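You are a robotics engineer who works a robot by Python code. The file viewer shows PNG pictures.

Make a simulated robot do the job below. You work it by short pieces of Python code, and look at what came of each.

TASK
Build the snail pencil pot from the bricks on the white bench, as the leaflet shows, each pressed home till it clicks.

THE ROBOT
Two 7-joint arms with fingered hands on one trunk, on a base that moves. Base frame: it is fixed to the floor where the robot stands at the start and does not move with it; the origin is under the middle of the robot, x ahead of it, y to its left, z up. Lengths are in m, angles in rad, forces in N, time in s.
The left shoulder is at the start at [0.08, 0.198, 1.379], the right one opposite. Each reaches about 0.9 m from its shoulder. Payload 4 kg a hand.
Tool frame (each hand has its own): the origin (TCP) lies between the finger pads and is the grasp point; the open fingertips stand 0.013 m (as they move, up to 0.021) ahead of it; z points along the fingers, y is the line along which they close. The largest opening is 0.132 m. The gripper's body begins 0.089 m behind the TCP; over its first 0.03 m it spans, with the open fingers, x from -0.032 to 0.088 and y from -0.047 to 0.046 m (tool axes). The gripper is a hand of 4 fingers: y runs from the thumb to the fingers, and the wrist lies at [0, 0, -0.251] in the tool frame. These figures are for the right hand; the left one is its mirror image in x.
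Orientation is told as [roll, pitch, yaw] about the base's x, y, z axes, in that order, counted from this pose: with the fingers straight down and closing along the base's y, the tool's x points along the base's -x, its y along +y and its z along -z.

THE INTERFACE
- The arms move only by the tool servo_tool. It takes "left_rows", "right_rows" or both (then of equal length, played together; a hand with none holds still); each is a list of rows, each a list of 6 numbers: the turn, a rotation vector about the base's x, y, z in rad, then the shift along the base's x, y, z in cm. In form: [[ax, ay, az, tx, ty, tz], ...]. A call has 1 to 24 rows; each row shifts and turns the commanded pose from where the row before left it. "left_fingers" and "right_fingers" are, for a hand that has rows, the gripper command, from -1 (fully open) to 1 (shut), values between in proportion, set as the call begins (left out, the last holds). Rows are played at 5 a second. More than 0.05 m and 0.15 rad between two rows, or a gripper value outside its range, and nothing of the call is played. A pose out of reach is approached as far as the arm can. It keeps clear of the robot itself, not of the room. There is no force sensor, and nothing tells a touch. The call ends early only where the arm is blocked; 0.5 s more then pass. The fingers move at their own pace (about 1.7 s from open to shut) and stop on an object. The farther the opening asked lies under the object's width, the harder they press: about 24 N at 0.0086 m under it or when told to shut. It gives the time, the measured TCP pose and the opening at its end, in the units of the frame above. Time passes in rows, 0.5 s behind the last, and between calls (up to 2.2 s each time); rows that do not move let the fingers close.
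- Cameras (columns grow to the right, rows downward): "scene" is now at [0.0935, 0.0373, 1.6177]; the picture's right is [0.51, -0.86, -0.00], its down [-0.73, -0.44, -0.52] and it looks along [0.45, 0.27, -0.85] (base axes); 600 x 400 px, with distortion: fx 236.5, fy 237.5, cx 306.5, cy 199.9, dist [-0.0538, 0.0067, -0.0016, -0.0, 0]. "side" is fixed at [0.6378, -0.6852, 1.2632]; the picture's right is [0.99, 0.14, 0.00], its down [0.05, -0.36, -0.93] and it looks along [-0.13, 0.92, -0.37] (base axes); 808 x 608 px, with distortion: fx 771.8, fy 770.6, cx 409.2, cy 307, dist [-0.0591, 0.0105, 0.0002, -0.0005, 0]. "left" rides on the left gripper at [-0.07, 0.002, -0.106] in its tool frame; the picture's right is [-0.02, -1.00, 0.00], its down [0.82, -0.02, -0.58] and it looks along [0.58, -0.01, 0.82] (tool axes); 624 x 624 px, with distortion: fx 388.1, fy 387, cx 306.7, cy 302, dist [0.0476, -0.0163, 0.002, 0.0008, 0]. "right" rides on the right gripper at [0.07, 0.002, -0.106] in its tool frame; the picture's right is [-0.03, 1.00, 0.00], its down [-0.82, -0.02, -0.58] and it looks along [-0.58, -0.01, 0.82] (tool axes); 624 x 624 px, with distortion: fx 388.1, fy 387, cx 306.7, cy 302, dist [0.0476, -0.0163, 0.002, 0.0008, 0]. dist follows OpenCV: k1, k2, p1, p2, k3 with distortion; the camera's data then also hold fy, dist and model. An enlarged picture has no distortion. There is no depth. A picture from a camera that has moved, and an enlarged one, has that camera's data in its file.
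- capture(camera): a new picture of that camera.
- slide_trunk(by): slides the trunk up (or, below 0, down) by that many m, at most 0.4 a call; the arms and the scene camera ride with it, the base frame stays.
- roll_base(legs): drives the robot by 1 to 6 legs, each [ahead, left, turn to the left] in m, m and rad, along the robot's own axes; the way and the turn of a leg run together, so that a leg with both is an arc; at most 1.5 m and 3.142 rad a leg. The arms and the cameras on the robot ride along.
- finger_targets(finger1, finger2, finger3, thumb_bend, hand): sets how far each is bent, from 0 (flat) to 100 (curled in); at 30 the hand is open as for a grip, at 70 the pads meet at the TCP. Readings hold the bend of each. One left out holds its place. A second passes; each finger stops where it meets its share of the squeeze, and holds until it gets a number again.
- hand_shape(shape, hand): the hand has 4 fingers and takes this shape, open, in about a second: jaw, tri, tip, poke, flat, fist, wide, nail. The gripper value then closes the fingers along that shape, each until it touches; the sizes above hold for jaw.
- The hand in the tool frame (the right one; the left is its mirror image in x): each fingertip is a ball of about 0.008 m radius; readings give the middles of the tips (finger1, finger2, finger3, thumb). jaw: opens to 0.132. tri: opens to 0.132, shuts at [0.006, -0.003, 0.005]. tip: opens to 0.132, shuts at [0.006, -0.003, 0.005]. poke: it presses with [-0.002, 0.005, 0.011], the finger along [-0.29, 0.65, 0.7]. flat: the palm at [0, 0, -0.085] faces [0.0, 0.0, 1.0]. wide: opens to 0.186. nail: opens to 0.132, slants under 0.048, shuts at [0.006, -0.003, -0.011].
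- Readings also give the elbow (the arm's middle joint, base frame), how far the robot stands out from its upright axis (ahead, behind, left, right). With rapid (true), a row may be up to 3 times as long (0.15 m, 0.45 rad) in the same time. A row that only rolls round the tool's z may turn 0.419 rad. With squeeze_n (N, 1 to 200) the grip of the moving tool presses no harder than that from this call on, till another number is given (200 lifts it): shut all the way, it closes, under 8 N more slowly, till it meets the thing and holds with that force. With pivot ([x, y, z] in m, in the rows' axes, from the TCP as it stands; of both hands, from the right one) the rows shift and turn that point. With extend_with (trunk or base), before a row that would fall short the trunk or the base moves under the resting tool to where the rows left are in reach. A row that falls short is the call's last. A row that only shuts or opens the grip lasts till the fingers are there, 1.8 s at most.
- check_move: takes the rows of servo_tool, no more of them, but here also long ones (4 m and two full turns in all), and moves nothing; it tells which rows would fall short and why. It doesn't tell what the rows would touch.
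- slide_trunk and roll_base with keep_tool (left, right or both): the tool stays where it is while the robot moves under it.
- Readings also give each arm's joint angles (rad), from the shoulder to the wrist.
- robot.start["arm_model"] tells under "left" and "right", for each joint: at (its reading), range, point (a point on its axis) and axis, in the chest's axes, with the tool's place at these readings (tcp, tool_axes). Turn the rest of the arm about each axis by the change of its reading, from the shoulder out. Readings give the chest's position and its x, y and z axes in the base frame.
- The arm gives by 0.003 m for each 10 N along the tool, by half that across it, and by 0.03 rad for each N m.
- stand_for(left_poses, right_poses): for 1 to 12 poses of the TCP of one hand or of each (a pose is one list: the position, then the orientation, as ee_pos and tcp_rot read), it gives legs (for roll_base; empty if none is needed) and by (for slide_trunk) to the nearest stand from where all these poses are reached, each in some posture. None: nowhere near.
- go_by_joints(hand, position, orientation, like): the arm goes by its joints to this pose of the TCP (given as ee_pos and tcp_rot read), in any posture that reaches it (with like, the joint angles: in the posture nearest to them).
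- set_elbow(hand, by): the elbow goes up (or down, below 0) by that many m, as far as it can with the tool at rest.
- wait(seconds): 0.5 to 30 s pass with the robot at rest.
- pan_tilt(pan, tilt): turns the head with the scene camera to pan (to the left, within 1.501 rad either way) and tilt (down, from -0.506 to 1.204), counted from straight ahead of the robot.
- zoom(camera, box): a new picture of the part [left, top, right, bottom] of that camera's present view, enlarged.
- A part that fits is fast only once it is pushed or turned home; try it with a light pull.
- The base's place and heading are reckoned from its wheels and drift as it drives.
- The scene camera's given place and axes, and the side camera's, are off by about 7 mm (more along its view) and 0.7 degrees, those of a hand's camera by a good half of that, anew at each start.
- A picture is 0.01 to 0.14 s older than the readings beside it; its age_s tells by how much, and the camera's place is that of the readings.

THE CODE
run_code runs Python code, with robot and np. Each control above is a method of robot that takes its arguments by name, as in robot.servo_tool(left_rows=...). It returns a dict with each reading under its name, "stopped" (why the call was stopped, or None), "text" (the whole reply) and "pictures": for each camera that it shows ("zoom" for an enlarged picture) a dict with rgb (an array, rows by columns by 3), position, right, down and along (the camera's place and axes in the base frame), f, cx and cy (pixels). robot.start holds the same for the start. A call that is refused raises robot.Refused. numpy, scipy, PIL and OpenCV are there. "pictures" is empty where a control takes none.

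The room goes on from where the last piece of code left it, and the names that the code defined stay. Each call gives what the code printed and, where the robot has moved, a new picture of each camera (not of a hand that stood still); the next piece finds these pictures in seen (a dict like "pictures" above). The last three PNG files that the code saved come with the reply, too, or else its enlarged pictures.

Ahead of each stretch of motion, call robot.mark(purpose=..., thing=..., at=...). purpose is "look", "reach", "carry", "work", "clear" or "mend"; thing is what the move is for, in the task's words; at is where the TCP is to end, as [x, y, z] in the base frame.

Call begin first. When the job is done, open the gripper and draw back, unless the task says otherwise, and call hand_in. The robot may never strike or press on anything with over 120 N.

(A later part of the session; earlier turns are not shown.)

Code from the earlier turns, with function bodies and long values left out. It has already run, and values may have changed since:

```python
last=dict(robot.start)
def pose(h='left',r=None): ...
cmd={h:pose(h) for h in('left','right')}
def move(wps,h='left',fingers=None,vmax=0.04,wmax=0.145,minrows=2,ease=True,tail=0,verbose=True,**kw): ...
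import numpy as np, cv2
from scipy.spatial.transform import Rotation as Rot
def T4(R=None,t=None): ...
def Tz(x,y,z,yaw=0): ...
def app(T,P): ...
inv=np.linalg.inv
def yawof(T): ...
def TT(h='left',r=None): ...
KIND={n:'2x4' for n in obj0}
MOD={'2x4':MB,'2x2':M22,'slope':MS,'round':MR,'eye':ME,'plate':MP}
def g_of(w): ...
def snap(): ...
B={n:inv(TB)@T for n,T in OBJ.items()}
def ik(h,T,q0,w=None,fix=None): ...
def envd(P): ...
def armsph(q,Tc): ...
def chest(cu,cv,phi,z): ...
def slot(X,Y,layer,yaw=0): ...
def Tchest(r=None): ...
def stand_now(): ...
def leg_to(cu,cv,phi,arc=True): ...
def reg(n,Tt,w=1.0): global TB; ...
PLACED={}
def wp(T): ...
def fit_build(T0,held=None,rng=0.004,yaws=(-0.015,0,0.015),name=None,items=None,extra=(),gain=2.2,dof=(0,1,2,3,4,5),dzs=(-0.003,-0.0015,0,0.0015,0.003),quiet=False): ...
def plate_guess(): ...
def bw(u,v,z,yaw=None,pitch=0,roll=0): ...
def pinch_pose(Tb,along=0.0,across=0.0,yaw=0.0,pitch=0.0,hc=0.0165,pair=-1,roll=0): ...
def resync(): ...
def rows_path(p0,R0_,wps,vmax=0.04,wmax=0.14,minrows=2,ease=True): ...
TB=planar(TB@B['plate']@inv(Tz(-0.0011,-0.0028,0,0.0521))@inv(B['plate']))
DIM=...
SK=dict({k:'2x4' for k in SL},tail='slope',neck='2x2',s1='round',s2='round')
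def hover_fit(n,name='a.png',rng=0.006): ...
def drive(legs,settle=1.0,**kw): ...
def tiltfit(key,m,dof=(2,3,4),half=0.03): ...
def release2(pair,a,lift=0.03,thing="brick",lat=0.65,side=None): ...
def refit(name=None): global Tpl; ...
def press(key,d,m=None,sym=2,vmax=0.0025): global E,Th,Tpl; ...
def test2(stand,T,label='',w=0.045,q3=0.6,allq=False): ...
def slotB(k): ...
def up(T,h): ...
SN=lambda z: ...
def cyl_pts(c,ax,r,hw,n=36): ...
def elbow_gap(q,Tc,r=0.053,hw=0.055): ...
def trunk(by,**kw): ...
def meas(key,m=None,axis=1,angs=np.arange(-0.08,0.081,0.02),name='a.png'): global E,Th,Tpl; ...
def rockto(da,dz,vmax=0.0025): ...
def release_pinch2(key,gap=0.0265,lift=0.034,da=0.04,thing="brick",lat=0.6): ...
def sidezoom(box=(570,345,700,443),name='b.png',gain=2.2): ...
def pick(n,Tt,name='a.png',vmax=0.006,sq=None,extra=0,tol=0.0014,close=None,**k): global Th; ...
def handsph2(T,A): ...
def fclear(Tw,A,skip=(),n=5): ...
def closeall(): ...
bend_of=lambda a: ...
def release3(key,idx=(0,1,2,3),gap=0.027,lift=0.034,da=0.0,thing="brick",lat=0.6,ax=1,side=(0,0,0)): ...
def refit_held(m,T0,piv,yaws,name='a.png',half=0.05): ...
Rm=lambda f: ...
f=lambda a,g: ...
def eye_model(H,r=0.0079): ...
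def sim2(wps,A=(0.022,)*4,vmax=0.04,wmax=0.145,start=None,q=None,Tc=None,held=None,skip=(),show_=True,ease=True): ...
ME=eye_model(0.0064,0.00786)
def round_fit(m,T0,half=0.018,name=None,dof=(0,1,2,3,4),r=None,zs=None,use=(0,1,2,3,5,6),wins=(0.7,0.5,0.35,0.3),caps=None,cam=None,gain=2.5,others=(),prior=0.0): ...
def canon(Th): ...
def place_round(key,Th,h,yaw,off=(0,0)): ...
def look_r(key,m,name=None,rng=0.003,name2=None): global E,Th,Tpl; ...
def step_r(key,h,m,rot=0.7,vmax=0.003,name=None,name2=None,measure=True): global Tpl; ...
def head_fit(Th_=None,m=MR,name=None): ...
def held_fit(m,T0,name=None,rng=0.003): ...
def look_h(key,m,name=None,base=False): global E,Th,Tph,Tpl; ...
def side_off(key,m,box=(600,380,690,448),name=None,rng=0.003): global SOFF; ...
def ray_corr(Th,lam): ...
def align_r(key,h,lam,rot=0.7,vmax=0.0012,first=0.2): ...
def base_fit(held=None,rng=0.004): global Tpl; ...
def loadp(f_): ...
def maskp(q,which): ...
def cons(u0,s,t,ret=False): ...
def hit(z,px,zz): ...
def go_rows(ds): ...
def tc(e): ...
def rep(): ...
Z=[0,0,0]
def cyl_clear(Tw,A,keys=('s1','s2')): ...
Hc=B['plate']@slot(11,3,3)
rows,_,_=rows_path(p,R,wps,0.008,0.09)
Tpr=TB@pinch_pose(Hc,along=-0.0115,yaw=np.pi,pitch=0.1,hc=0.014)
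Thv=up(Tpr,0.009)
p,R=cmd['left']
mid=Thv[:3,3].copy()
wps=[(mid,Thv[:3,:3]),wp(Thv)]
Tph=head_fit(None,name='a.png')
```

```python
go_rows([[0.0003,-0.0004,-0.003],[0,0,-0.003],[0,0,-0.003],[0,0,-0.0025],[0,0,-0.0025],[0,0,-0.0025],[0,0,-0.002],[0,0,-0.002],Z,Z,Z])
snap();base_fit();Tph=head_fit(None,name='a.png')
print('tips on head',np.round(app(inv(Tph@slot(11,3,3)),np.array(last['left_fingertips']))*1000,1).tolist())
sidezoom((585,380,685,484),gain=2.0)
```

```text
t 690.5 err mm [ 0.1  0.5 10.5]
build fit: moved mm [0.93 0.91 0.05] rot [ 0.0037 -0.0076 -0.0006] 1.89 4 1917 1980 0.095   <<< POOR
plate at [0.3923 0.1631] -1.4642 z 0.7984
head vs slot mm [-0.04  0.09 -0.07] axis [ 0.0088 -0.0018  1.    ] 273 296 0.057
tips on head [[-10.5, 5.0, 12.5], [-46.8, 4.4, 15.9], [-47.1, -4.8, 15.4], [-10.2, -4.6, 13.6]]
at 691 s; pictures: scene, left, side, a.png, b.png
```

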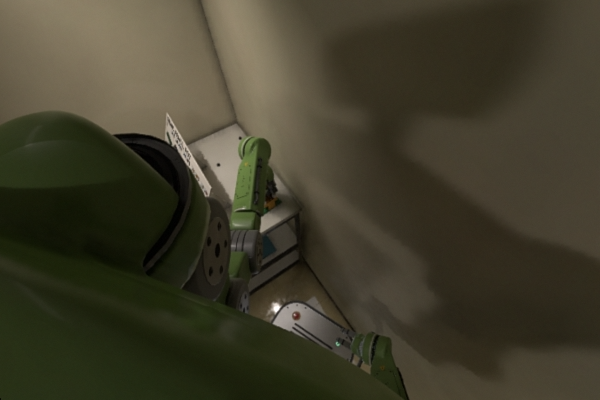

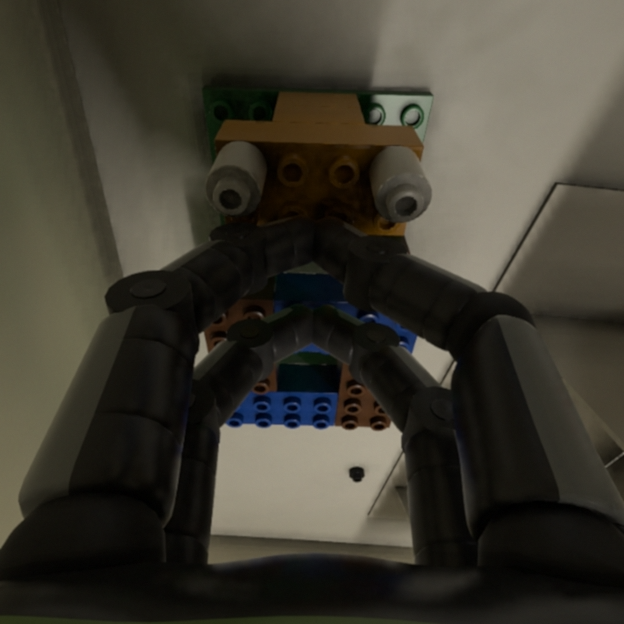

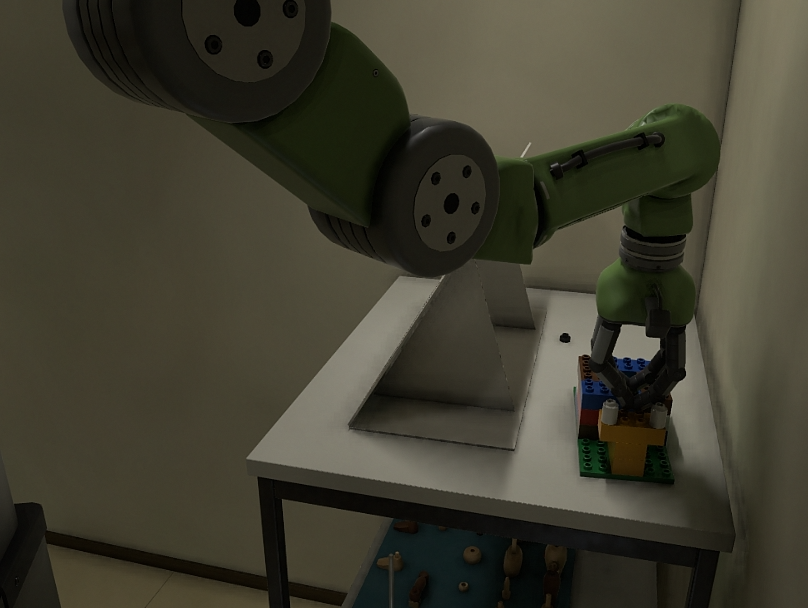

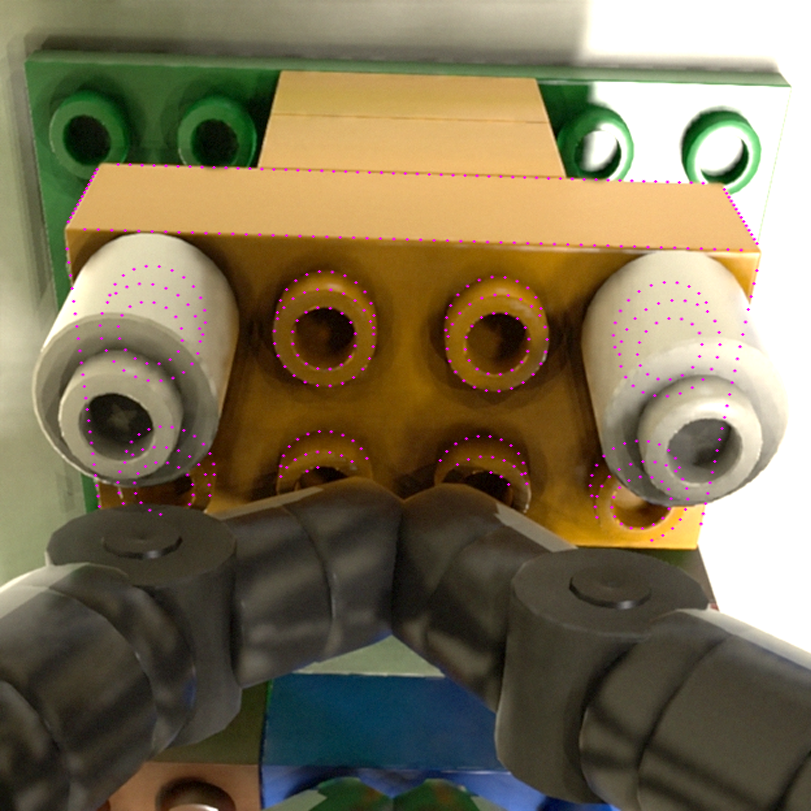

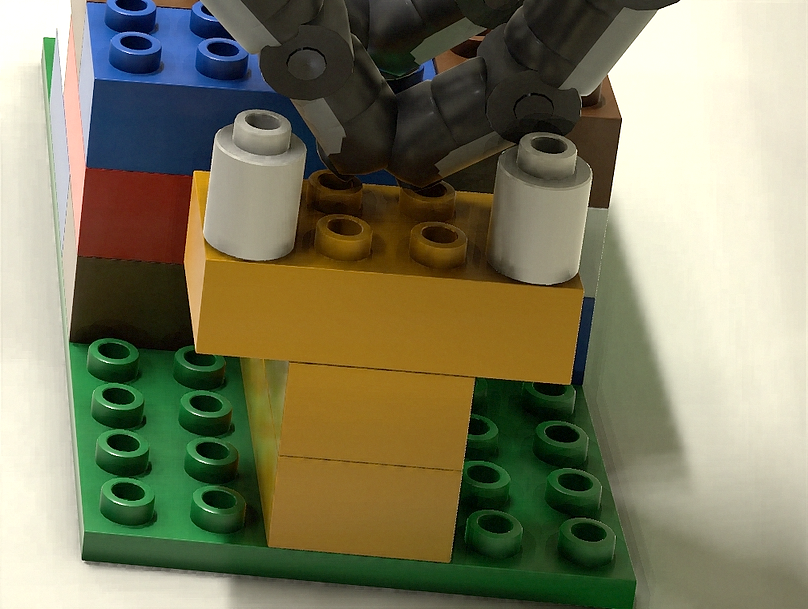

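```python
import inspect
print(pose('left') if callable(pose) else pose)
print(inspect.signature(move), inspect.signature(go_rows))
p=cmd['left'][0]
robot.mark(purpose='clear',thing='head of the snail',at=[float(p[0]),float(p[1]),float(p[2]+0.055)])
go_rows([[0,0,5],[0,0,6],[0,0,8],[0,0,10],[0,0,12],[0,0,12],Z,Z,Z])
print(cmd['left'][0])
```

```text
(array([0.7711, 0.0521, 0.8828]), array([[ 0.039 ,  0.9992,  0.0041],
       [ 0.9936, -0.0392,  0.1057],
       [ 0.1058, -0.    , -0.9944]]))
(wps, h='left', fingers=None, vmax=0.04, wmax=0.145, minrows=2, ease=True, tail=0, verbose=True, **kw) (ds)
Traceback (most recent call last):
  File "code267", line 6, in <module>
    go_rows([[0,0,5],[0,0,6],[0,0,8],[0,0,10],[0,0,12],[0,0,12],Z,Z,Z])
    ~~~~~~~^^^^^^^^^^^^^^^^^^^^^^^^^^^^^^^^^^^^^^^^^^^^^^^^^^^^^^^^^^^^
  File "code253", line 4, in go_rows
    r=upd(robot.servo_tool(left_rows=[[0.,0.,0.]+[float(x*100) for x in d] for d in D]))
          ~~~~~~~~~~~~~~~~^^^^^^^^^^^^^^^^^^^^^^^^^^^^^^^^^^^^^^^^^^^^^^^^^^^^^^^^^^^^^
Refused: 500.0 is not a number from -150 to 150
at 691 s; pictures: none, as the robot has not moved
```

```python
go_rows([[0,0,0.005],[0,0,0.006],[0,0,0.008],[0,0,0.010],[0,0,0.012],[0,0,0.012],Z,Z,Z])
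print(cmd['left'][0])
snap()
print(base_fit())
print(head_fit(None))
```

```text
t 692.4 err mm [-0.2 -0.5  0.9]
[0.771  0.0516 0.9253]
build fit: moved mm [ 0.18 -0.71  0.3 ] rot [ 0.0011 -0.0064 -0.0002] 1.69 2 1717 1929 0.101   <<< POOR
plate at [0.3916 0.1628] -1.4644 z 0.7986
None
head vs slot mm [-0.04  0.1  -0.03] axis [ 0.0081 -0.0072  0.9999] 436 451 0.061
[[-0.9944  0.0017  0.106   0.0385]
 [ 0.0005  0.9999 -0.0112  0.0005]
 [-0.1061 -0.0111 -0.9943  0.1319]
 [ 0.      0.      0.      1.    ]]
at 692 s; pictures: scene, left, side, 1986_zoom.png, 1987_zoom.png, 1988_zoom.png
```

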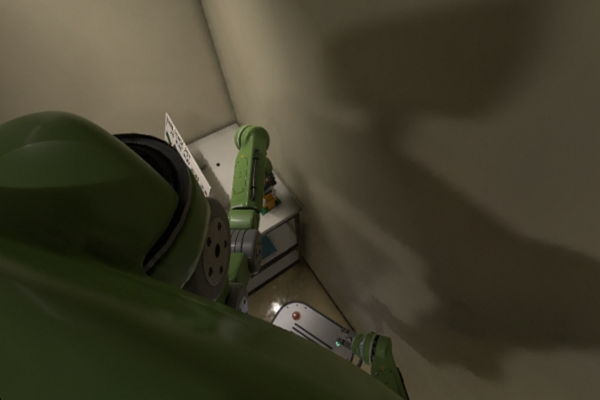

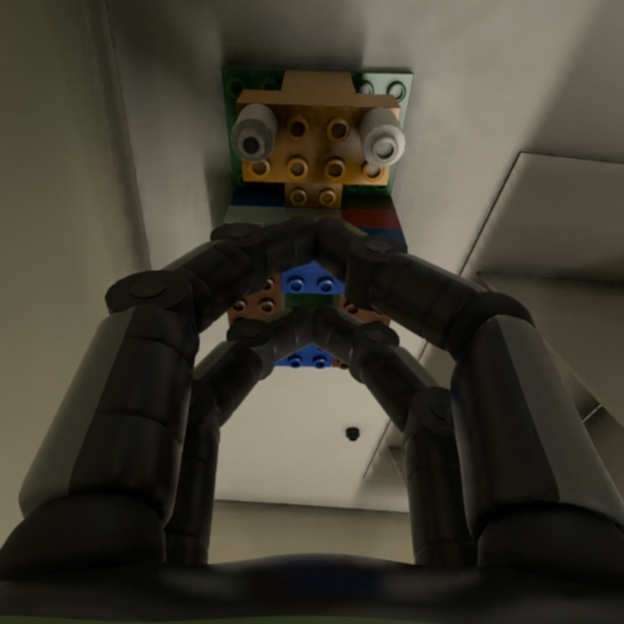

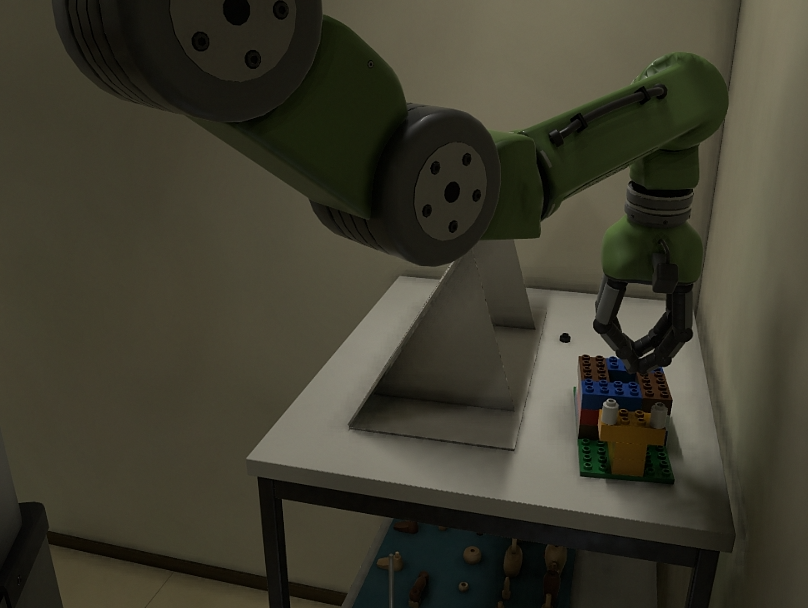

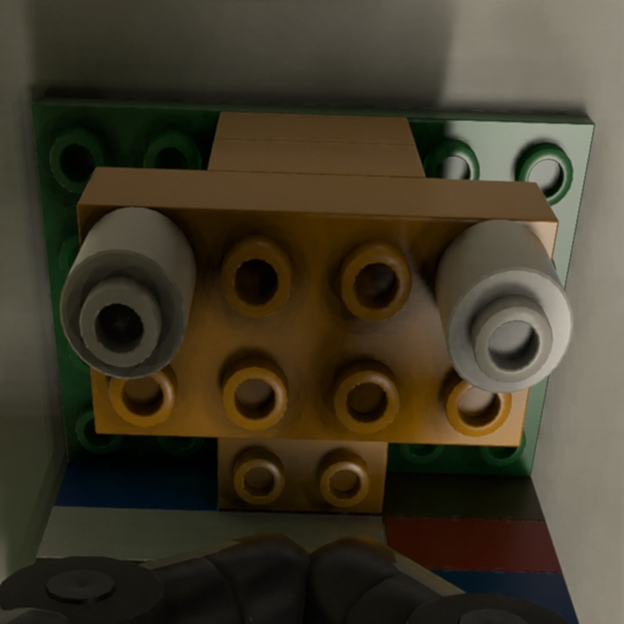

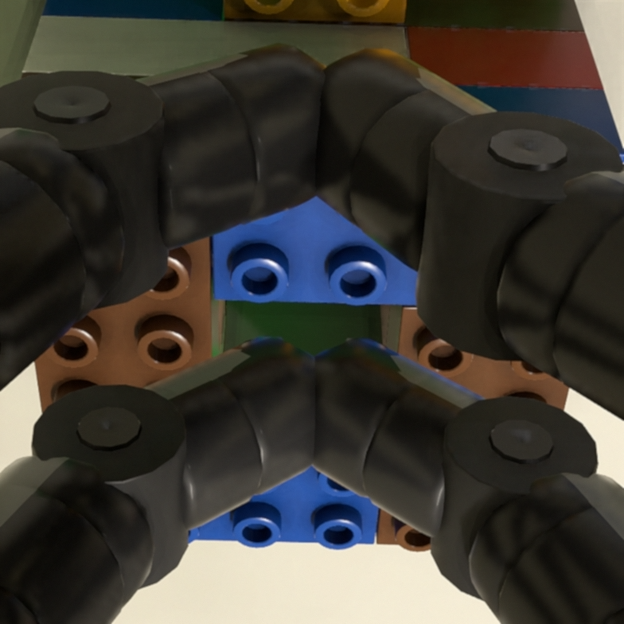

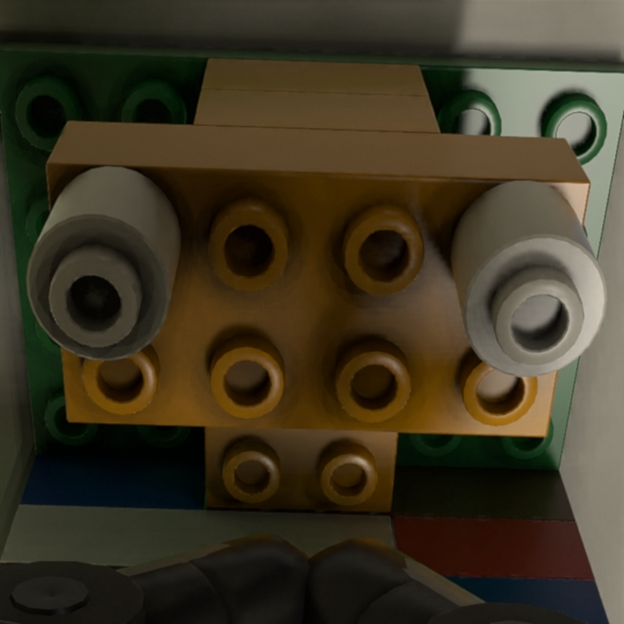

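View /workdir/runs/start0/leaf_full.png

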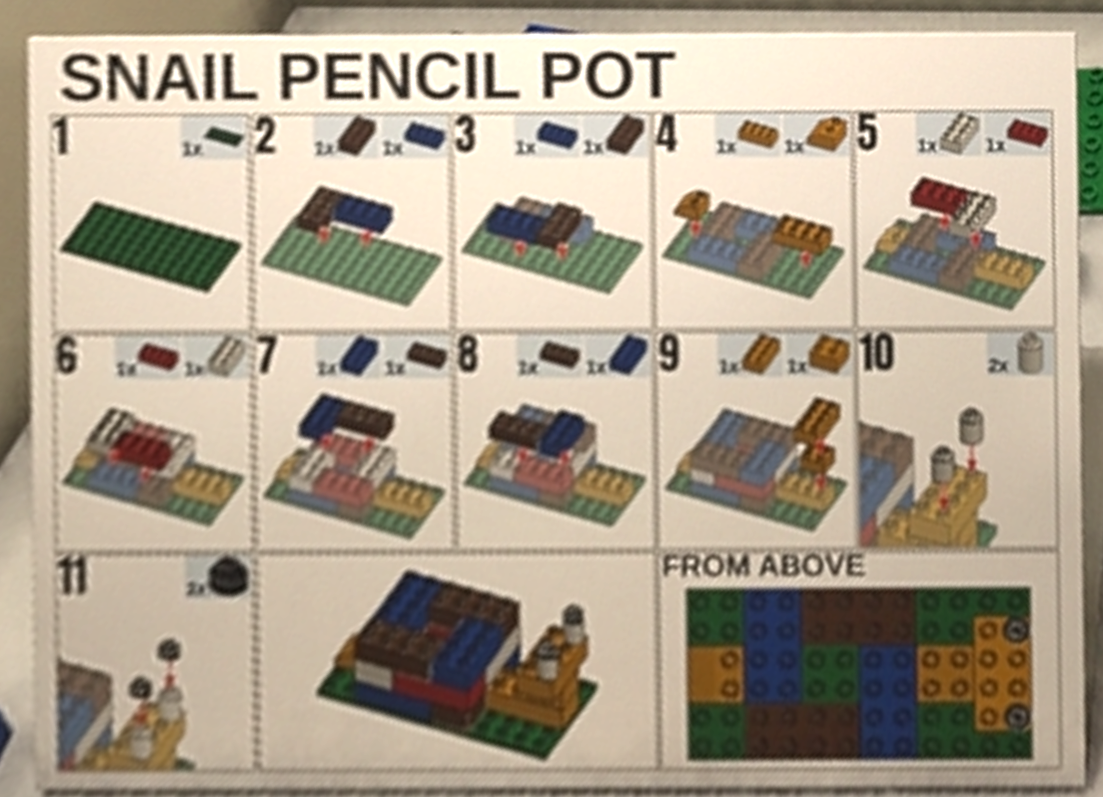

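```python
import inspect
print({k:(np.round(B[k][:3,3],4),round(yawof(B[k]),3)) for k in B}); print(KIND); print(DIM); print(PLACED)
print({k:(v if not hasattr(v,'shape') else v.shape) for k,v in ME.items()})
print(last['left_joint angles'], last['chest position'], stand_now())
```

```text
{'black1': (array([0.3075, 0.4062, 0.7983]), 0.0), 'black2': (array([0.4662, 0.4976, 0.7983]), 0.0), 'plate': (array([0.3916, 0.1628, 0.7983]), -1.464)}
{'brownFarL': '2x4', 'redFar': '2x4', 'brownFarR': '2x4', 'yelA': '2x4', 'yelB': '2x4', 'blueFar': '2x4', 'brownMid': '2x4', 'whiteFar': '2x4', 'yel22': '2x2', 'blueMid': '2x4', 'blueNear': '2x4', 'blueLeft': '2x4', 'brownFront': '2x4', 'redNear': '2x4', 'whiteNear': '2x4', 'slope': 'slope', 'round1': 'round', 'round2': 'round', 'black1': 'eye', 'black2': 'eye', 'plate': 'plate'}
{'2x4': (0.032, 0.016, 0.0236), '2x2': (0.016, 0.016, 0.0236), 'slope': (0.016, 0.016, 0.0236), 'round': (0.008, 0.008, 0.0236), 'eye': (0.008, 0.008, 0.011), 'plate': (0.096, 0.048, 0.0115)}
{'b': 'blueLeft', 'a': 'brownFront', 'd': 'brownMid', 'c': 'blueNear', 'body': 'yelB', 'tail': 'slope', 'f': 'redNear', 'e': 'whiteNear', 'h': 'whiteFar', 'g': 'redFar', 'j': 'brownFarR', 'i': 'blueMid', 'l': 'blueFar', 'k': 'brownFarL', 'neck': 'yel22', 'head': 'yelA', 's2': 'round2', 's1': 'round1'}
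{'P': (192, 3), 'D': (192, 3), 'K': (192,), 'boxes': [], 'cyl': (2, 5), 'H': 0.0064, 'studs': (1, 2)}
[0.552, -0.319, 1.031, 1.045, 0.627, -2.065, -0.182] [0.4856, -0.4757, 1.4185] [ 0.189  -0.4551  0.4198]
at 692 s; pictures: none, as the robot has not moved
```

```python
print('side cam in bench',app(inv(TB),seen['side']['position']))
print('slots',{k:np.round(slotB(k)[:3,3],4) for k in('s1','s2','e1','e2')})
print('hand',np.round(inv(TB)@TT(),3))
INN=(0.223,-0.29,0.02);SA=(0.2207,-0.408,0.0155);S1_=tuple(stand_now())
print('--- black2')
for z in(1.2,1.23):
  for pitch,roll in((0.08,0),(0.12,0),(0.15,0),(0.12,0.05),(0.12,-0.05)):
    T=pinch_pose(B['black2'],yaw=0,pitch=pitch,roll=roll,hc=0.0098,pair=1);test2(INN+(z,),T,f'z{z} p{pitch} r{roll}',w=0.04,q3=1.0)
print('--- black1')
for z in(1.22,1.25):
  for yaw,pitch,pair in((1.57,0.1,1),(1.57,0.15,1),(1.57,0.15,-1),(1.57,0.05,1),(2.0,0.1,1),(2.4,0.1,1),(3.14,0.1,1)):
    T=pinch_pose(B['black1'],yaw=yaw,pitch=pitch,hc=0.0098,pair=pair);test2(SA+(z,),T,f'z{z} y{yaw} p{pitch} pr{pair}',w=0.04,q3=1.0)
print('--- place')
for k in('e1','e2'):
  for yaw in(0,0.6,1.1,1.68):
    T=pinch_pose(Tz(*slotB(k)[:3,3]),yaw=yaw,pitch=0.12,hc=0.0098,pair=1);test2(SA+(1.42,),T,f'{k} y{yaw}',w=0.04,q3=1.0)
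```

```text
side cam in bench [ 0.3691 -0.6366  1.2632]
slots {'s1': array([0.3771, 0.0728, 0.863 ]), 's2': array([0.4248, 0.0779, 0.863 ]), 'e1': array([0.3771, 0.0728, 0.8822]), 'e2': array([0.4248, 0.0779, 0.8822])}
hand [[-0.103  0.995 -0.014  0.398]
 [ 0.989  0.104  0.107  0.111]
 [ 0.108 -0.003 -0.994  0.926]
 [ 0.     0.     0.     1.   ]]
--- black2
z1.2 p0.08 r0 r=0.60 D=0.619 err=0 q [ 1.33  0.88  0.6   0.04  0.65 -1.82 -2.36] arm [27. 72. 38.] hand [ 22.  62. 117.]
z1.2 p0.12 r0 r=0.60 D=0.617 err=0 q [ 1.35  0.86  0.62  0.04  0.69 -1.81 -2.38] arm [37. 72. 36.] hand [ 26.  62. 112.]
z1.2 p0.15 r0 r=0.60 D=0.616 err=0 q [ 1.36  0.84  0.64  0.04  0.71 -1.81 -2.4 ] arm [45. 72. 35.] hand [ 29.  62. 108.]
z1.2 p0.12 r0.05 r=0.59 D=0.605 err=0 q [ 1.35  0.75  0.76  0.04  0.66 -1.78 -2.39] arm [37. 84. 38.] hand [ 26.  65. 110.]
z1.2 p0.12 r-0.05 r=0.61 D=0.629 err=0 q [ 1.35  0.99  0.45  0.04  0.7  -1.83 -2.38] arm [37. 59. 37.] hand [ 26.  60. 114.]
z1.23 p0.08 r0 r=0.60 D=0.626 err=0 q [ 1.33  0.91  0.5   0.04  0.6  -1.72 -2.41] arm [27. 72. 50.] hand [ 22.  62. 117.]
z1.23 p0.12 r0 r=0.60 D=0.625 err=0 q [ 1.35  0.89  0.52  0.04  0.64 -1.72 -2.43] arm [37. 72. 47.] hand [ 26.  62. 112.]
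z1.23 p0.15 r0 r=0.60 D=0.624 err=0 q [ 1.36  0.87  0.53  0.04  0.67 -1.71 -2.45] arm [45. 72. 46.] hand [ 29.  62. 108.]
z1.23 p0.12 r0.05 r=0.59 D=0.613 err=0 q [ 1.35  0.76  0.67  0.04  0.62 -1.69 -2.44] arm [37. 84. 47.] hand [ 26.  65. 110.]
z1.23 p0.12 r-0.05 r=0.61 D=0.637 err=1 q [ 1.35  1.04  0.31  0.07  0.66 -1.74 -2.43] arm [37. 59. 55.] hand [ 26.  60. 114.]
--- black1
z1.22 y1.57 p0.1 pr1 r=0.57 D=0.594 err=0 q [ 1.54  0.62  0.87  0.04  0.53 -1.73 -1.02] arm [134. 206.  16.] hand [138. 198.  22.]
z1.22 y1.57 p0.15 pr1 r=0.56 D=0.583 err=0 q [ 1.54  0.53  0.97  0.04  0.51 -1.68 -1.04] arm [135. 219.  15.] hand [138. 203.  23.]
z1.22 y1.57 p0.15 pr-1 r=0.60 D=0.616 err=0 q [ 1.54  0.82  0.64  0.04  0.48 -1.61 -1.07] arm [134. 183.  17.] hand [138. 168.  -0.]
z1.22 y1.57 p0.05 pr1 r=0.59 D=0.606 err=0 q [ 1.54  0.73  0.75  0.04  0.55 -1.77 -1.  ] arm [134. 194.  16.] hand [138. 192.  21.]
z1.22 y2.0 p0.1 pr1 r=0.58 D=0.599 err=0 q [ 1.51  0.66  0.83  0.04  0.49 -1.73 -0.55] arm [129. 202.  27.] hand [126. 188.  36.]
z1.22 y2.4 p0.1 pr1 r=0.59 D=0.609 err=0 q [ 1.48  0.75  0.71  0.04  0.46 -1.74 -0.12] arm [115. 192.  35.] hand [ 94. 171.  47.]
z1.22 y3.14 p0.1 pr1 r=0.62 D=0.638 err=1 q [ 1.47  1.08  0.26  0.1   0.43 -1.74  0.63] arm [104. 164.  48.] hand [ 71. 154.  35.]
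z1.25 y1.57 p0.1 pr1 r=0.57 D=0.603 err=0 q [ 1.54  0.64  0.78  0.04  0.49 -1.64 -1.06] arm [134. 206.  17.] hand [138. 198.  22.]
z1.25 y1.57 p0.15 pr1 r=0.56 D=0.592 err=0 q [ 1.54  0.55  0.89  0.04  0.47 -1.59 -1.08] arm [135. 219.  16.] hand [138. 203.  23.]
z1.25 y1.57 p0.15 pr-1 r=0.60 D=0.624 err=0 q [ 1.54  0.85  0.53  0.04  0.44 -1.52 -1.11] arm [134. 184.  21.] hand [138. 168.  -0.]
z1.25 y1.57 p0.05 pr1 r=0.59 D=0.615 err=0 q [ 1.54  0.75  0.65  0.04  0.51 -1.68 -1.04] arm [134. 194.  19.] hand [138. 192.  21.]
z1.25 y2.0 p0.1 pr1 r=0.58 D=0.607 err=0 q [ 1.51  0.68  0.74  0.04  0.45 -1.64 -0.59] arm [129. 202.  29.] hand [126. 188.  36.]
z1.25 y2.4 p0.1 pr1 r=0.59 D=0.618 err=0 q [ 1.48  0.78  0.61  0.04  0.41 -1.65 -0.16] arm [115. 192.  39.] hand [ 94. 171.  47.]
z1.25 y3.14 p0.1 pr1 r=0.62 D=0.647 err=1 q [ 1.47  1.15  0.03  0.21  0.41 -1.68  0.61] arm [104. 165.  50.] hand [ 71. 154.  35.]
--- place
e1 y0        r=0.28 D=0.396 err=0 q [ 1.44 -0.7   1.    1.39  0.82 -2.07 -2.31] arm [126. 496.  72.] hand [115. 487.  41.]
e1 y0.6      r=0.26 D=0.378 err=0 q [ 1.4  -0.79  1.    1.48  0.72 -1.96 -1.74] arm [118. 524.  86.] hand [ 96. 499.  79.]
e1 y1.1      r=0.25 D=0.370 err=0 q [ 1.32 -0.83  1.    1.51  0.64 -1.9  -1.19] arm [100. 539. 106.] hand [ 77. 521.  99.]
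e1 y1.68     r=0.25 D=0.372 err=0 q [ 1.2  -0.82  1.    1.5   0.56 -1.91 -0.5 ] arm [ 73. 544. 130.] hand [ 65. 532. 112.]
e2 y0        r=0.30 D=0.407 err=0 q [ 1.29 -0.65  1.    1.35  0.8  -2.05 -2.17] arm [ 79. 491. 111.] hand [ 67. 482.  82.]
e2 y0.6      r=0.27 D=0.389 err=0 q [ 1.23 -0.73  1.    1.42  0.71 -1.95 -1.57] arm [ 70. 519. 123.] hand [ 48. 494. 115.]
e2 y1.1      r=0.27 D=0.384 err=0 q [ 1.15 -0.76  1.    1.45  0.62 -1.91 -1.02] arm [ 52. 534. 143.] hand [ 29. 515. 139.]
e2 y1.68     r=0.27 D=0.389 err=0 q [ 1.05 -0.73  1.    1.43  0.56 -1.95 -0.32] arm [ 25. 539. 169.] hand [ 17. 527. 155.]
at 692 s; pictures: none, as the robot has not moved
```

```python
INN=(0.220,-0.296,0.02)
for z in(1.21,1.23):
  for yaw,pitch in((0.2,0.13),(0.3,0.13),(0.35,0.15)):
    T=pinch_pose(B['black2'],yaw=yaw,pitch=pitch,hc=0.0098,pair=1);test2(INN+(z,),T,f'z{z} y{yaw} p{pitch}',w=0.04,q3=1.0)
    fclear(TB@T,(0.096,0.023,0.023,0.096),skip=('black2',))
W1=[bw(0.40,0.28,0.945,0.3,0.13)]
q=sim2(W1,A=(0.023,)*4)
Tb_=inv(TB)@T4(W1[0][1],W1[0][0]);s0=stand_now()
for f in np.linspace(0,1,6):
    st=s0+f*(np.array(INN)-s0);Tc=chest(*st,1.4185);q,e=ik('left',inv(Tc)@Tb_,q);S,ra=armsph(q,Tc);print(np.round(st,3),np.round(q,2),round(e,4),np.round((envd(S)-ra[:,None]).min(0)*1000))
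for z in(1.37,1.32,1.27,1.22):
    Tc=chest(*INN,z);q,e=ik('left',inv(Tc)@Tb_,q);S,ra=armsph(q,Tc);print(z,np.round(q,2),round(e,4),np.round((envd(S)-ra[:,None]).min(0)*1000))
Tr=inv(inv(TB)@Tchest())@inv(TB)@T4(pose('right')[1],pose('right')[0]);print('right hand at inner',app(chest(*INN,1.22),Tr[:3,3]))
print([k for k in last if 'out' in k or 'stand' in k],last.get('robot stands out'))
print(leg_to(*INN))
print(last['text'][:1500])
```

```text
z1.21 y0.2 p0.13 r=0.60 D=0.616 err=0 q [ 1.35  0.83  0.64  0.04  0.66 -1.76 -2.21] arm [39. 82. 41.] hand [ 25.  65. 107.]
hand clearance mm {'bench': -3.7, 'wall': 25.3, 'lwall': 28.6, 'black1': 105.0, 'leaflet': 106.5}
z1.21 y0.3 p0.13 r=0.59 D=0.612 err=0 q [ 1.34  0.79  0.69  0.04  0.65 -1.75 -2.1 ] arm [38. 87. 40.] hand [ 22.  66. 107.]
hand clearance mm {'bench': -3.7, 'wall': 23.0, 'lwall': 34.4, 'black1': 102.1, 'leaflet': 106.7}
z1.21 y0.35 p0.15 r=0.59 D=0.607 err=0 q [ 1.35  0.74  0.74  0.04  0.66 -1.74 -2.06] arm [42. 91. 38.] hand [ 20.  68. 104.]
hand clearance mm {'bench': -4.4, 'wall': 21.5, 'lwall': 37.6, 'black1': 98.2, 'leaflet': 103.9}
z1.23 y0.2 p0.13 r=0.60 D=0.621 err=0 q [ 1.35  0.85  0.57  0.04  0.63 -1.69 -2.24] arm [39. 82. 48.] hand [ 25.  65. 107.]
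hand clearance mm {'bench': -3.7, 'wall': 25.3, 'lwall': 28.6, 'black1': 105.0, 'leaflet': 106.5}
z1.23 y0.3 p0.13 r=0.59 D=0.617 err=0 q [ 1.34  0.8   0.63  0.04  0.63 -1.69 -2.13] arm [38. 87. 48.] hand [ 22.  66. 107.]
hand clearance mm {'bench': -3.7, 'wall': 23.0, 'lwall': 34.4, 'black1': 102.1, 'leaflet': 106.7}
z1.23 y0.35 p0.15 r=0.59 D=0.612 err=0 q [ 1.35  0.76  0.68  0.04  0.64 -1.68 -2.09] arm [42. 91. 45.] hand [ 20.  68. 104.]
hand clearance mm {'bench': -4.4, 'wall': 21.5, 'lwall': 37.6, 'black1': 98.2, 'leaflet': 103.9}
0 [0.398 0.116 0.926] q [ 0.56 -0.3   1.02  1.03 -2.06 -0.22] e0 arm w/l 55 121 hand w/l 50 117 s2 27  
1 [0.398 0.125 0.927] q [ 0.58 -0.26  1.    1.03 -2.06 -0.32] e0 arm w/l 58 116 hand w/l 51 117 s2 31  
2 [0.398 0.142 0.929] q [ 0.61 -0.21  0.96  1.01 -2.04 -0.49] e0 arm w/l 61 110 hand w/l 50 113 s2 42  
3 [0.398 0.158 0.931] q [ 0.63 -0.14  0.92  0.99 -2.03 -0.65] e0 arm w/l 65 102 hand w/l 49 110 l 47  
4 [0.399 0.174 0.933] q [ 0.66 -0.08  0.88  0.96 -2.03 -0.81] e0 arm w/l 69 96 hand w/l 49 104 k 49  
5 [0.399 0.191 0.935] q [ 0.69 -0.01  0.84  0.93 -2.02 -0.97] e0 arm w/l 72 91 hand w/l 51 94 k 51  
6 [0.399 0.207 0.936] q [ 0.71  0.06  0.79  0.9  -2.   -1.13] e0 arm w/l 75 84 hand w/l 53 84 k 53  
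7 [0.399 0.223 0.938] q [ 0.73  0.14  0.74  0.86 -1.99 -1.29] e0 arm w/l 78 76 hand w/l 56 76 i 55  
8 [0.399 0.239 0.94 ] q [ 0.75  0.23  0.68  0.82 -1.98 -1.45] e0 arm w/l 81 72 hand w/l 59 68 i 57  
9 [0.4   0.256 0.942] q [ 0.77  0.32  0.62  0.77 -1.96 -1.62] e0 arm w/l 83 70 hand w/l 64 62 i 59  
10 [0.4   0.267 0.943] q [ 0.78  0.39  0.57  0.73 -1.94 -1.73] e0 arm w/l 85 70 hand w/l 67 59 i 61  
11 [0.4   0.274 0.944] q [ 0.79  0.43  0.53  0.71 -1.93 -1.8 ] e0 arm w/l 86 72 hand w/l 70 57 i 64  
12 [0.4   0.278 0.945] q [ 0.79  0.46  0.51  0.69 -1.92 -1.85] e0 arm w/l 86 73 hand w/l 71 57 i 65  
13 [0.4   0.28  0.945] q [ 0.79  0.47  0.5   0.68 -1.92 -1.86] e0 arm w/l 86 74 hand w/l 72 56 i 66  
[ 0.189 -0.455  0.42 ] [ 0.8   0.5   0.48  0.67  0.72 -1.91 -1.87] 0.0 [ 86. 299.  76.]
[ 0.195 -0.423  0.34 ] [ 0.9   0.28  0.63  0.81  0.78 -2.02 -1.83] 0.0 [ 86. 299.  65.]
[ 0.201 -0.391  0.26 ] [ 1.01  0.1   0.73  0.94  0.83 -2.11 -1.8 ] 0.0 [ 86. 299.  60.]
[ 0.208 -0.36   0.18 ] [ 1.12 -0.05  0.82  1.05  0.87 -2.17 -1.78] 0.0 [ 86. 299.  59.]
[ 0.214 -0.328  0.1  ] [ 1.23 -0.19  0.88  1.16  0.9  -2.22 -1.79] 0.0 [ 86. 299.  61.]
[ 0.22  -0.296  0.02 ] [ 1.35 -0.32  0.92  1.26  0.93 -2.26 -1.8 ] 0.0 [ 86. 299.  65.]
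1.37 [ 1.35 -0.37  1.1   1.23  1.05 -2.43 -1.67] 0.0 [ 86. 299.  56.]
1.32 [ 1.35 -0.42  1.32  1.13  1.17 -2.58 -1.54] 0.0 [ 86. 299.  49.]
1.27 [ 1.35 -0.46  1.57  0.98  1.28 -2.71 -1.43] 0.0 [ 86. 299.  47.]
1.22 [ 1.35 -0.43  1.65  0.94  1.42 -2.85 -1.28] 0.0166 [ 86. 300.  44.]
right hand at inner [ 0.3821 -0.4436  0.4736]
['stands out', "left joints allow a turn about the tool's z of", "right joints allow a turn about the tool's z of"] None
[0.06540338550192676, 0.14946857704011263, -0.39977215838872276]
time: 692.4
left_ee_pos: [0.7708, 0.0511, 0.9262]
left_tcp_rot: [-0.003, 0.108, -1.608]
left_opening: 0.0
left_shape: jaw
left_bend: [71.0, 71.0, 71.0, 72.0]
left_fingertips: [[-0.0185, 0.005, 0.0047], [0.018, 0.0043, 0.0052], [0.0182, -0.0049, 0.0057], [-0.0181, -0.0042, 0.0037]]
left_joint angles: [0.552, -0.319, 1.031, 1.045, 0.627, -2.065, -0.182]
left_elbow: [0.5649, -0.2054, 1.1573]
right_ee_pos: [0.6799, -0.577, 0.672]
right_tcp_rot: [0.0, 0.001, 0.281]
right_opening: 0.1318
right_shape: jaw
right_bend: [30.0, 30.0, 30.0, 30.0]
right_fingertips: [[0.0177, 0.0743, 0.005], [-0.0185, 0.074, 0.0046], [-0.0178, -0.0736, 0.0052], [0.0183, -0.0742, 0.0053]]
right_joint angles: [-0.543, -0.888, 0.698, 1.093, 2.859, 1.058, 1.829]
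right_elbow: [0.5309, -0.7373, 1.14]
left joints allow a turn about the tool's z of: [2.967, -3.316]
trunk travel left (down, up): [-0.831, 0.009]
robot x, y, heading: [0.4849, -0.4802, 0.279]
stands out: [0.473, 0.275, 0.466, 0.343]
chest position: [0.4856, -0.4757, 1.4185]
chest axes: [[0.961, 0.2766, -0.0007], [-0.2766, 0.961, -0.0004], [0.0005, 0.0005, 1.0]]
head pan, tilt: [0.552, 1.051]
at 692 s; pictures: none, as the robot has not moved
```

```python
Tg=TB@pinch_pose(B['black2'],yaw=0.3,pitch=0.13,hc=0.0098,pair=1)
robot.mark(purpose='reach',thing='black round plate (eye)',at=[float(x) for x in Tg[:3,3]])
r=move([bw(0.40,0.27,0.94,0.3,0.13)],fingers=g_of(0.032))
if not r['stopped']:
    r=drive([leg_to(*INN)],keep_tool='left',settle=0.5)
    print(r['stopped'], last['chest position'], last['left_fingertips'])
```

```text
t 696.4 rows 14 pos [0.7954 0.2084 0.94  ] err mm [-0.2  0.3  0. ] rot err [-0.0072  0.0008  0.0075] open 0.0327 q [0.791, 0.414, 0.552, 0.695, 0.731, -1.93, -1.847]
t 700.9 None stand [ 0.2155 -0.2932  0.0278] hand [0.3943 0.2705 0.9408] [1.349, -0.407, 0.993, 1.253, 0.911, -2.218, -1.82]
None [0.5346, -0.3221, 1.417] [[-0.0178, 0.0242, 0.0049], [0.0182, 0.0243, 0.0046], [0.0181, -0.024, 0.0053], [-0.018, -0.0242, 0.0053]]
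at 701 s; pictures: scene, right, left, side
```

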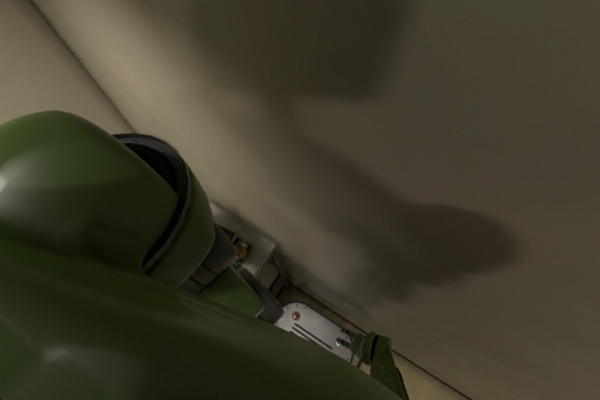

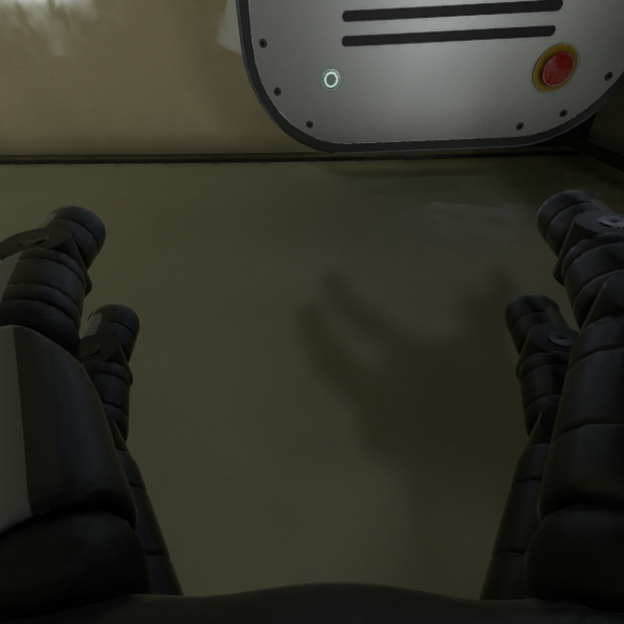

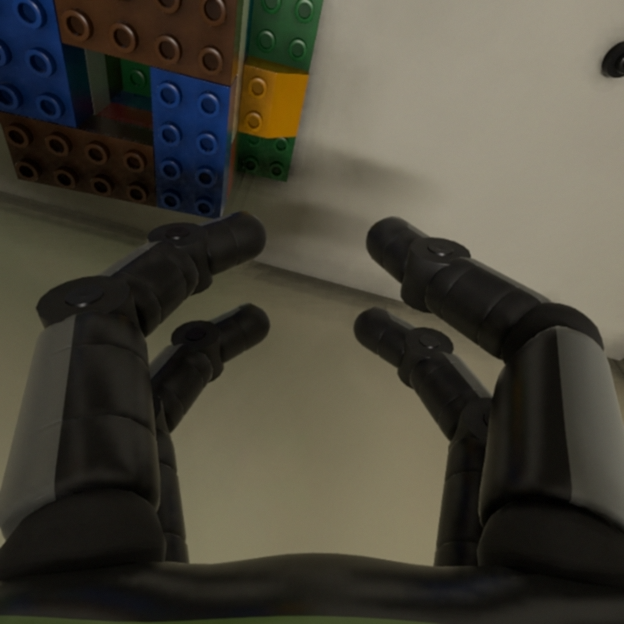

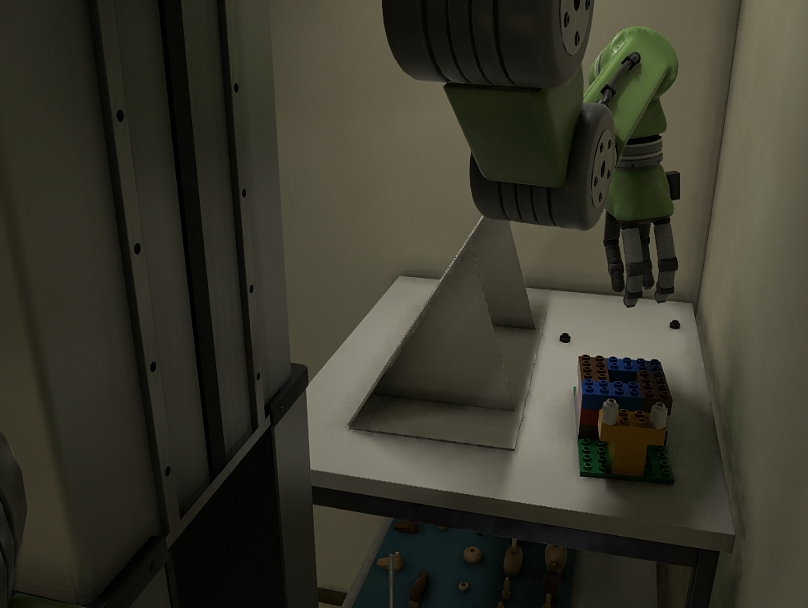

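```python
snap()
Tpl=fit_build(plate_guess(),rng=0.0075,yaws=np.arange(-0.04,0.041,0.01),name='a.png')
T=inv(TB)@TT()@Tpl;print(T[:3,3],yawof(T),B['plate'][:3,3],yawof(B['plate']))
```

```text
build fit: moved mm [ 1.09 -4.81  0.96] rot [-0.0043 -0.0045  0.0084] 2.99 2 3797 3907 0.082 
[0.387  0.1612 0.7993] -1.455968733937708 [0.3916 0.1628 0.7983] -1.4643715694556554
at 701 s; pictures: a.png
```

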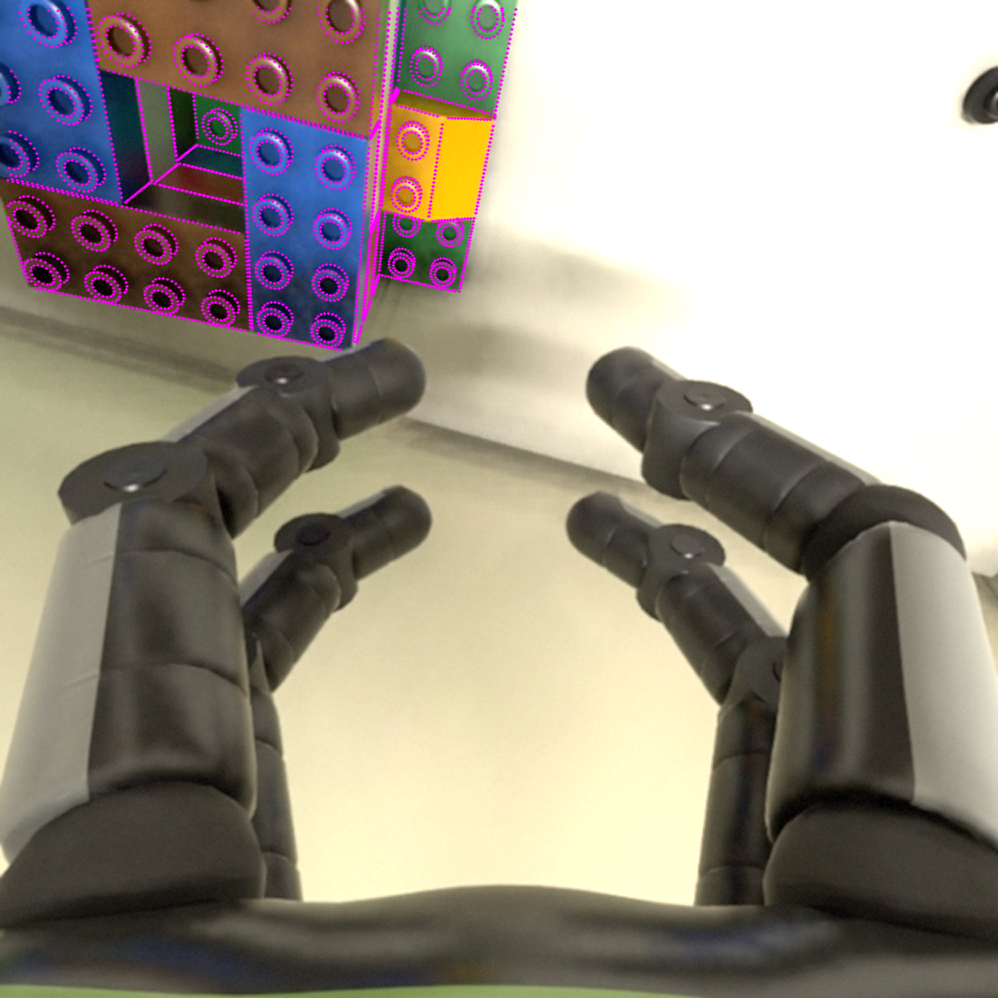

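```python
reg('plate',Tpl);print(stand_now())
for z in(1.22,1.24):
    T=pinch_pose(B['black2'],yaw=0.3,pitch=0.13,hc=0.0098,pair=1);test2(SN(z),T,f'z{z}',w=0.04,q3=1.0)
resync()
W2=[bw(0.435,0.43,0.91,0.3,0.13)]
q=sim2(W2,A=(0.024,)*4)
Tb_=inv(TB)@T4(W2[0][1],W2[0][0])
for z in(1.37,1.32,1.27,1.23):
    Tc=chest(*SN(z));q,e=ik('left',inv(Tc)@Tb_,q);S,ra=armsph(q,Tc);print(z,np.round(q,2),round(e,4),np.round((envd(S)-ra[:,None]).min(0)*1000))
rows,_,_=rows_path(*cmd['left'],W2,0.04,0.145)
print(robot.check_move(left_rows=rows)['text'][:600])
```

```text
re-register by plate [ 1.1 -4.8] 0.0084
[ 0.2164 -0.2902  0.0194]
z1.22        r=0.59 D=0.609 err=0 q [ 1.34  0.75  0.71  0.04  0.65 -1.74 -2.1 ] arm [38. 87. 39.] hand [ 22.  66. 107.]
z1.24        r=0.59 D=0.615 err=0 q [ 1.34  0.77  0.65  0.04  0.62 -1.68 -2.13] arm [38. 87. 47.] hand [ 22.  66. 107.]
0 [0.402 0.282 0.939] q [ 1.34 -0.36  0.98  1.22 -2.21 -1.82] e0 arm w/l 86 63 hand w/l 70 59 i 61  
1 [0.407 0.304 0.935] q [ 1.34 -0.27  0.93  1.15 -2.18 -1.84] e0 arm w/l 81 64 hand w/l 65 65 i 68  
2 [0.415 0.34  0.928] q [ 1.34 -0.1   0.84  1.03 -2.11 -1.89] e0 arm w/l 72 69 hand w/l 57 75 i 88  
3 [0.423 0.376 0.921] q [ 1.34  0.08  0.73  0.91 -2.03 -1.94] e0 arm w/l 64 70 hand w/l 49 85 i 111  
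4 [0.429 0.401 0.916] q [ 1.34  0.21  0.64  0.82 -1.96 -1.98] e0 arm w/l 58 78 hand w/l 43 93 black2 113  
5 [0.432 0.417 0.912] q [ 1.34  0.3   0.58  0.76 -1.91 -2.01] e0 arm w/l 54 87 hand w/l 39 97 black2 102  
6 [0.434 0.426 0.911] q [ 1.34  0.36  0.54  0.72 -1.88 -2.02] e0 arm w/l 52 92 hand w/l 37 100 black2 97  
7 [0.435 0.43  0.91 ] q [ 1.34  0.38  0.52  0.71 -1.87 -2.03] e0 arm w/l 51 94 hand w/l 36 101 black2 95  
1.37 [ 1.34  0.34  0.65  0.72  0.79 -2.03 -1.94] 0.0 [ 51. 149.  70.]
1.32 [ 1.34  0.32  0.79  0.71  0.88 -2.19 -1.83] 0.0 [ 51. 149.  51.]
1.27 [ 1.34  0.32  0.93  0.66  0.98 -2.33 -1.73] 0.0 [ 51. 149.  37.]
1.23 [ 1.34  0.34  1.03  0.59  1.06 -2.44 -1.65] 0.0 [ 51. 149.  32.]
every row is in reach
left fingertips at the last pose, as now bent (base frame): [[0.833, 0.335, 0.902], [0.869, 0.341, 0.907], [0.861, 0.388, 0.907], [0.825, 0.382, 0.902]]
at 701 s; pictures: scene, side
```

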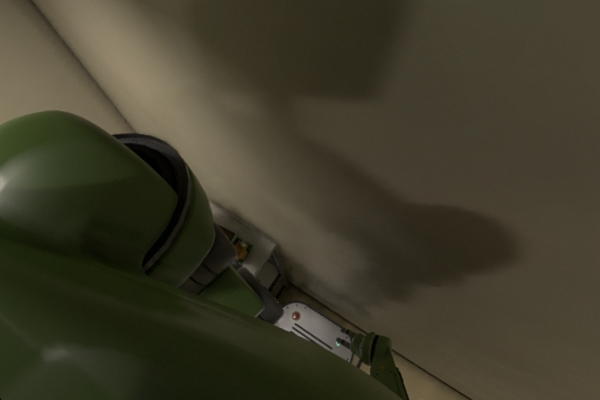

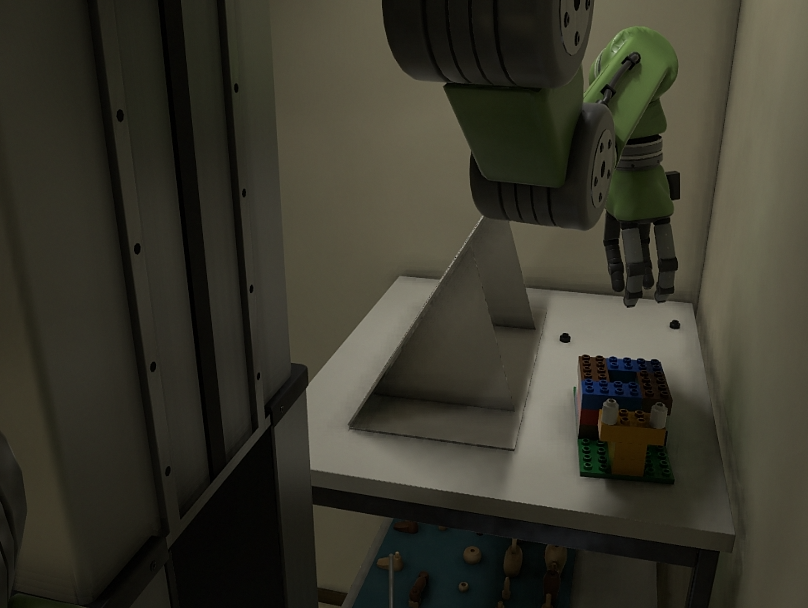

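```python
Tg=TB@pinch_pose(B['black2'],yaw=0.3,pitch=0.13,hc=0.0098,pair=1)
robot.mark(purpose='reach',thing='black round plate (eye)',at=[float(x) for x in Tg[:3,3]])
r=move(W2)
if not r['stopped']:
    Rk=cmd['left'][1];r=trunk(1.232-last['chest position'][2],keep_tool='left');cmd['left']=(cmd['left'][0],Rk)
    print(app(inv(TB),pose()[0]),last['left_joint angles'])
    snap();Tt=hover_fit('black2',rng=0.008)
```

```text
t 702.9 rows 8 pos [0.8466 0.3622 0.9097] err mm [ 1.   0.9 -0.3] rot err [ 0.0026  0.0025 -0.0017] open 0.0327 q [1.337, 0.368, 0.543, 0.695, 0.703, -1.866, -2.033]
trunk 709.2 None [0.5352, -0.3195, 1.278] [0.8468, 0.3623, 0.9105]
[0.436  0.4311 0.9105] [1.337, 0.321, 0.862, 0.74, 0.995, -2.358, -1.71]
Traceback (most recent call last):
  File "code277", line 7, in <module>
    snap();Tt=hover_fit('black2',rng=0.008)
              ~~~~~~~~~^^^^^^^^^^^^^^^^^^^^
  File "code64", line 6, in hover_fit
    T=fit_intool(m,inv(TT())@TB@B[n],name=name,rng=rng,others=oth,caps=fcaps()+PALM,dof=(0,1,2) if rd else (0,1,2,3,4,5),yaws=(0,) if rd else (-0.03,0,0.03),half=0.03 if rd else 0.05)
  File "code29", line 20, in fit_intool
    T1,sc=coarse(z,[(m,I4)],T1,rng=rng,step=0.0005,yaws=yaws,others=others,caps=caps,nmax=300)
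          ~~~~~~^^^^^^^^^^^^^^^^^^^^^^^^^^^^^^^^^^^^^^^^^^^^^^^^^^^^^^^^^^^^^^^^^^^^^^^^^^^^^^
cv2.error: OpenCV(4.12.0) /io/opencv/modules/imgproc/src/imgwarp.cpp:1703: error: (-215:Assertion failed) !_map1.empty() in function 'remap'
at 709 s; pictures: scene, right, left, side, 2005_zoom.png
```

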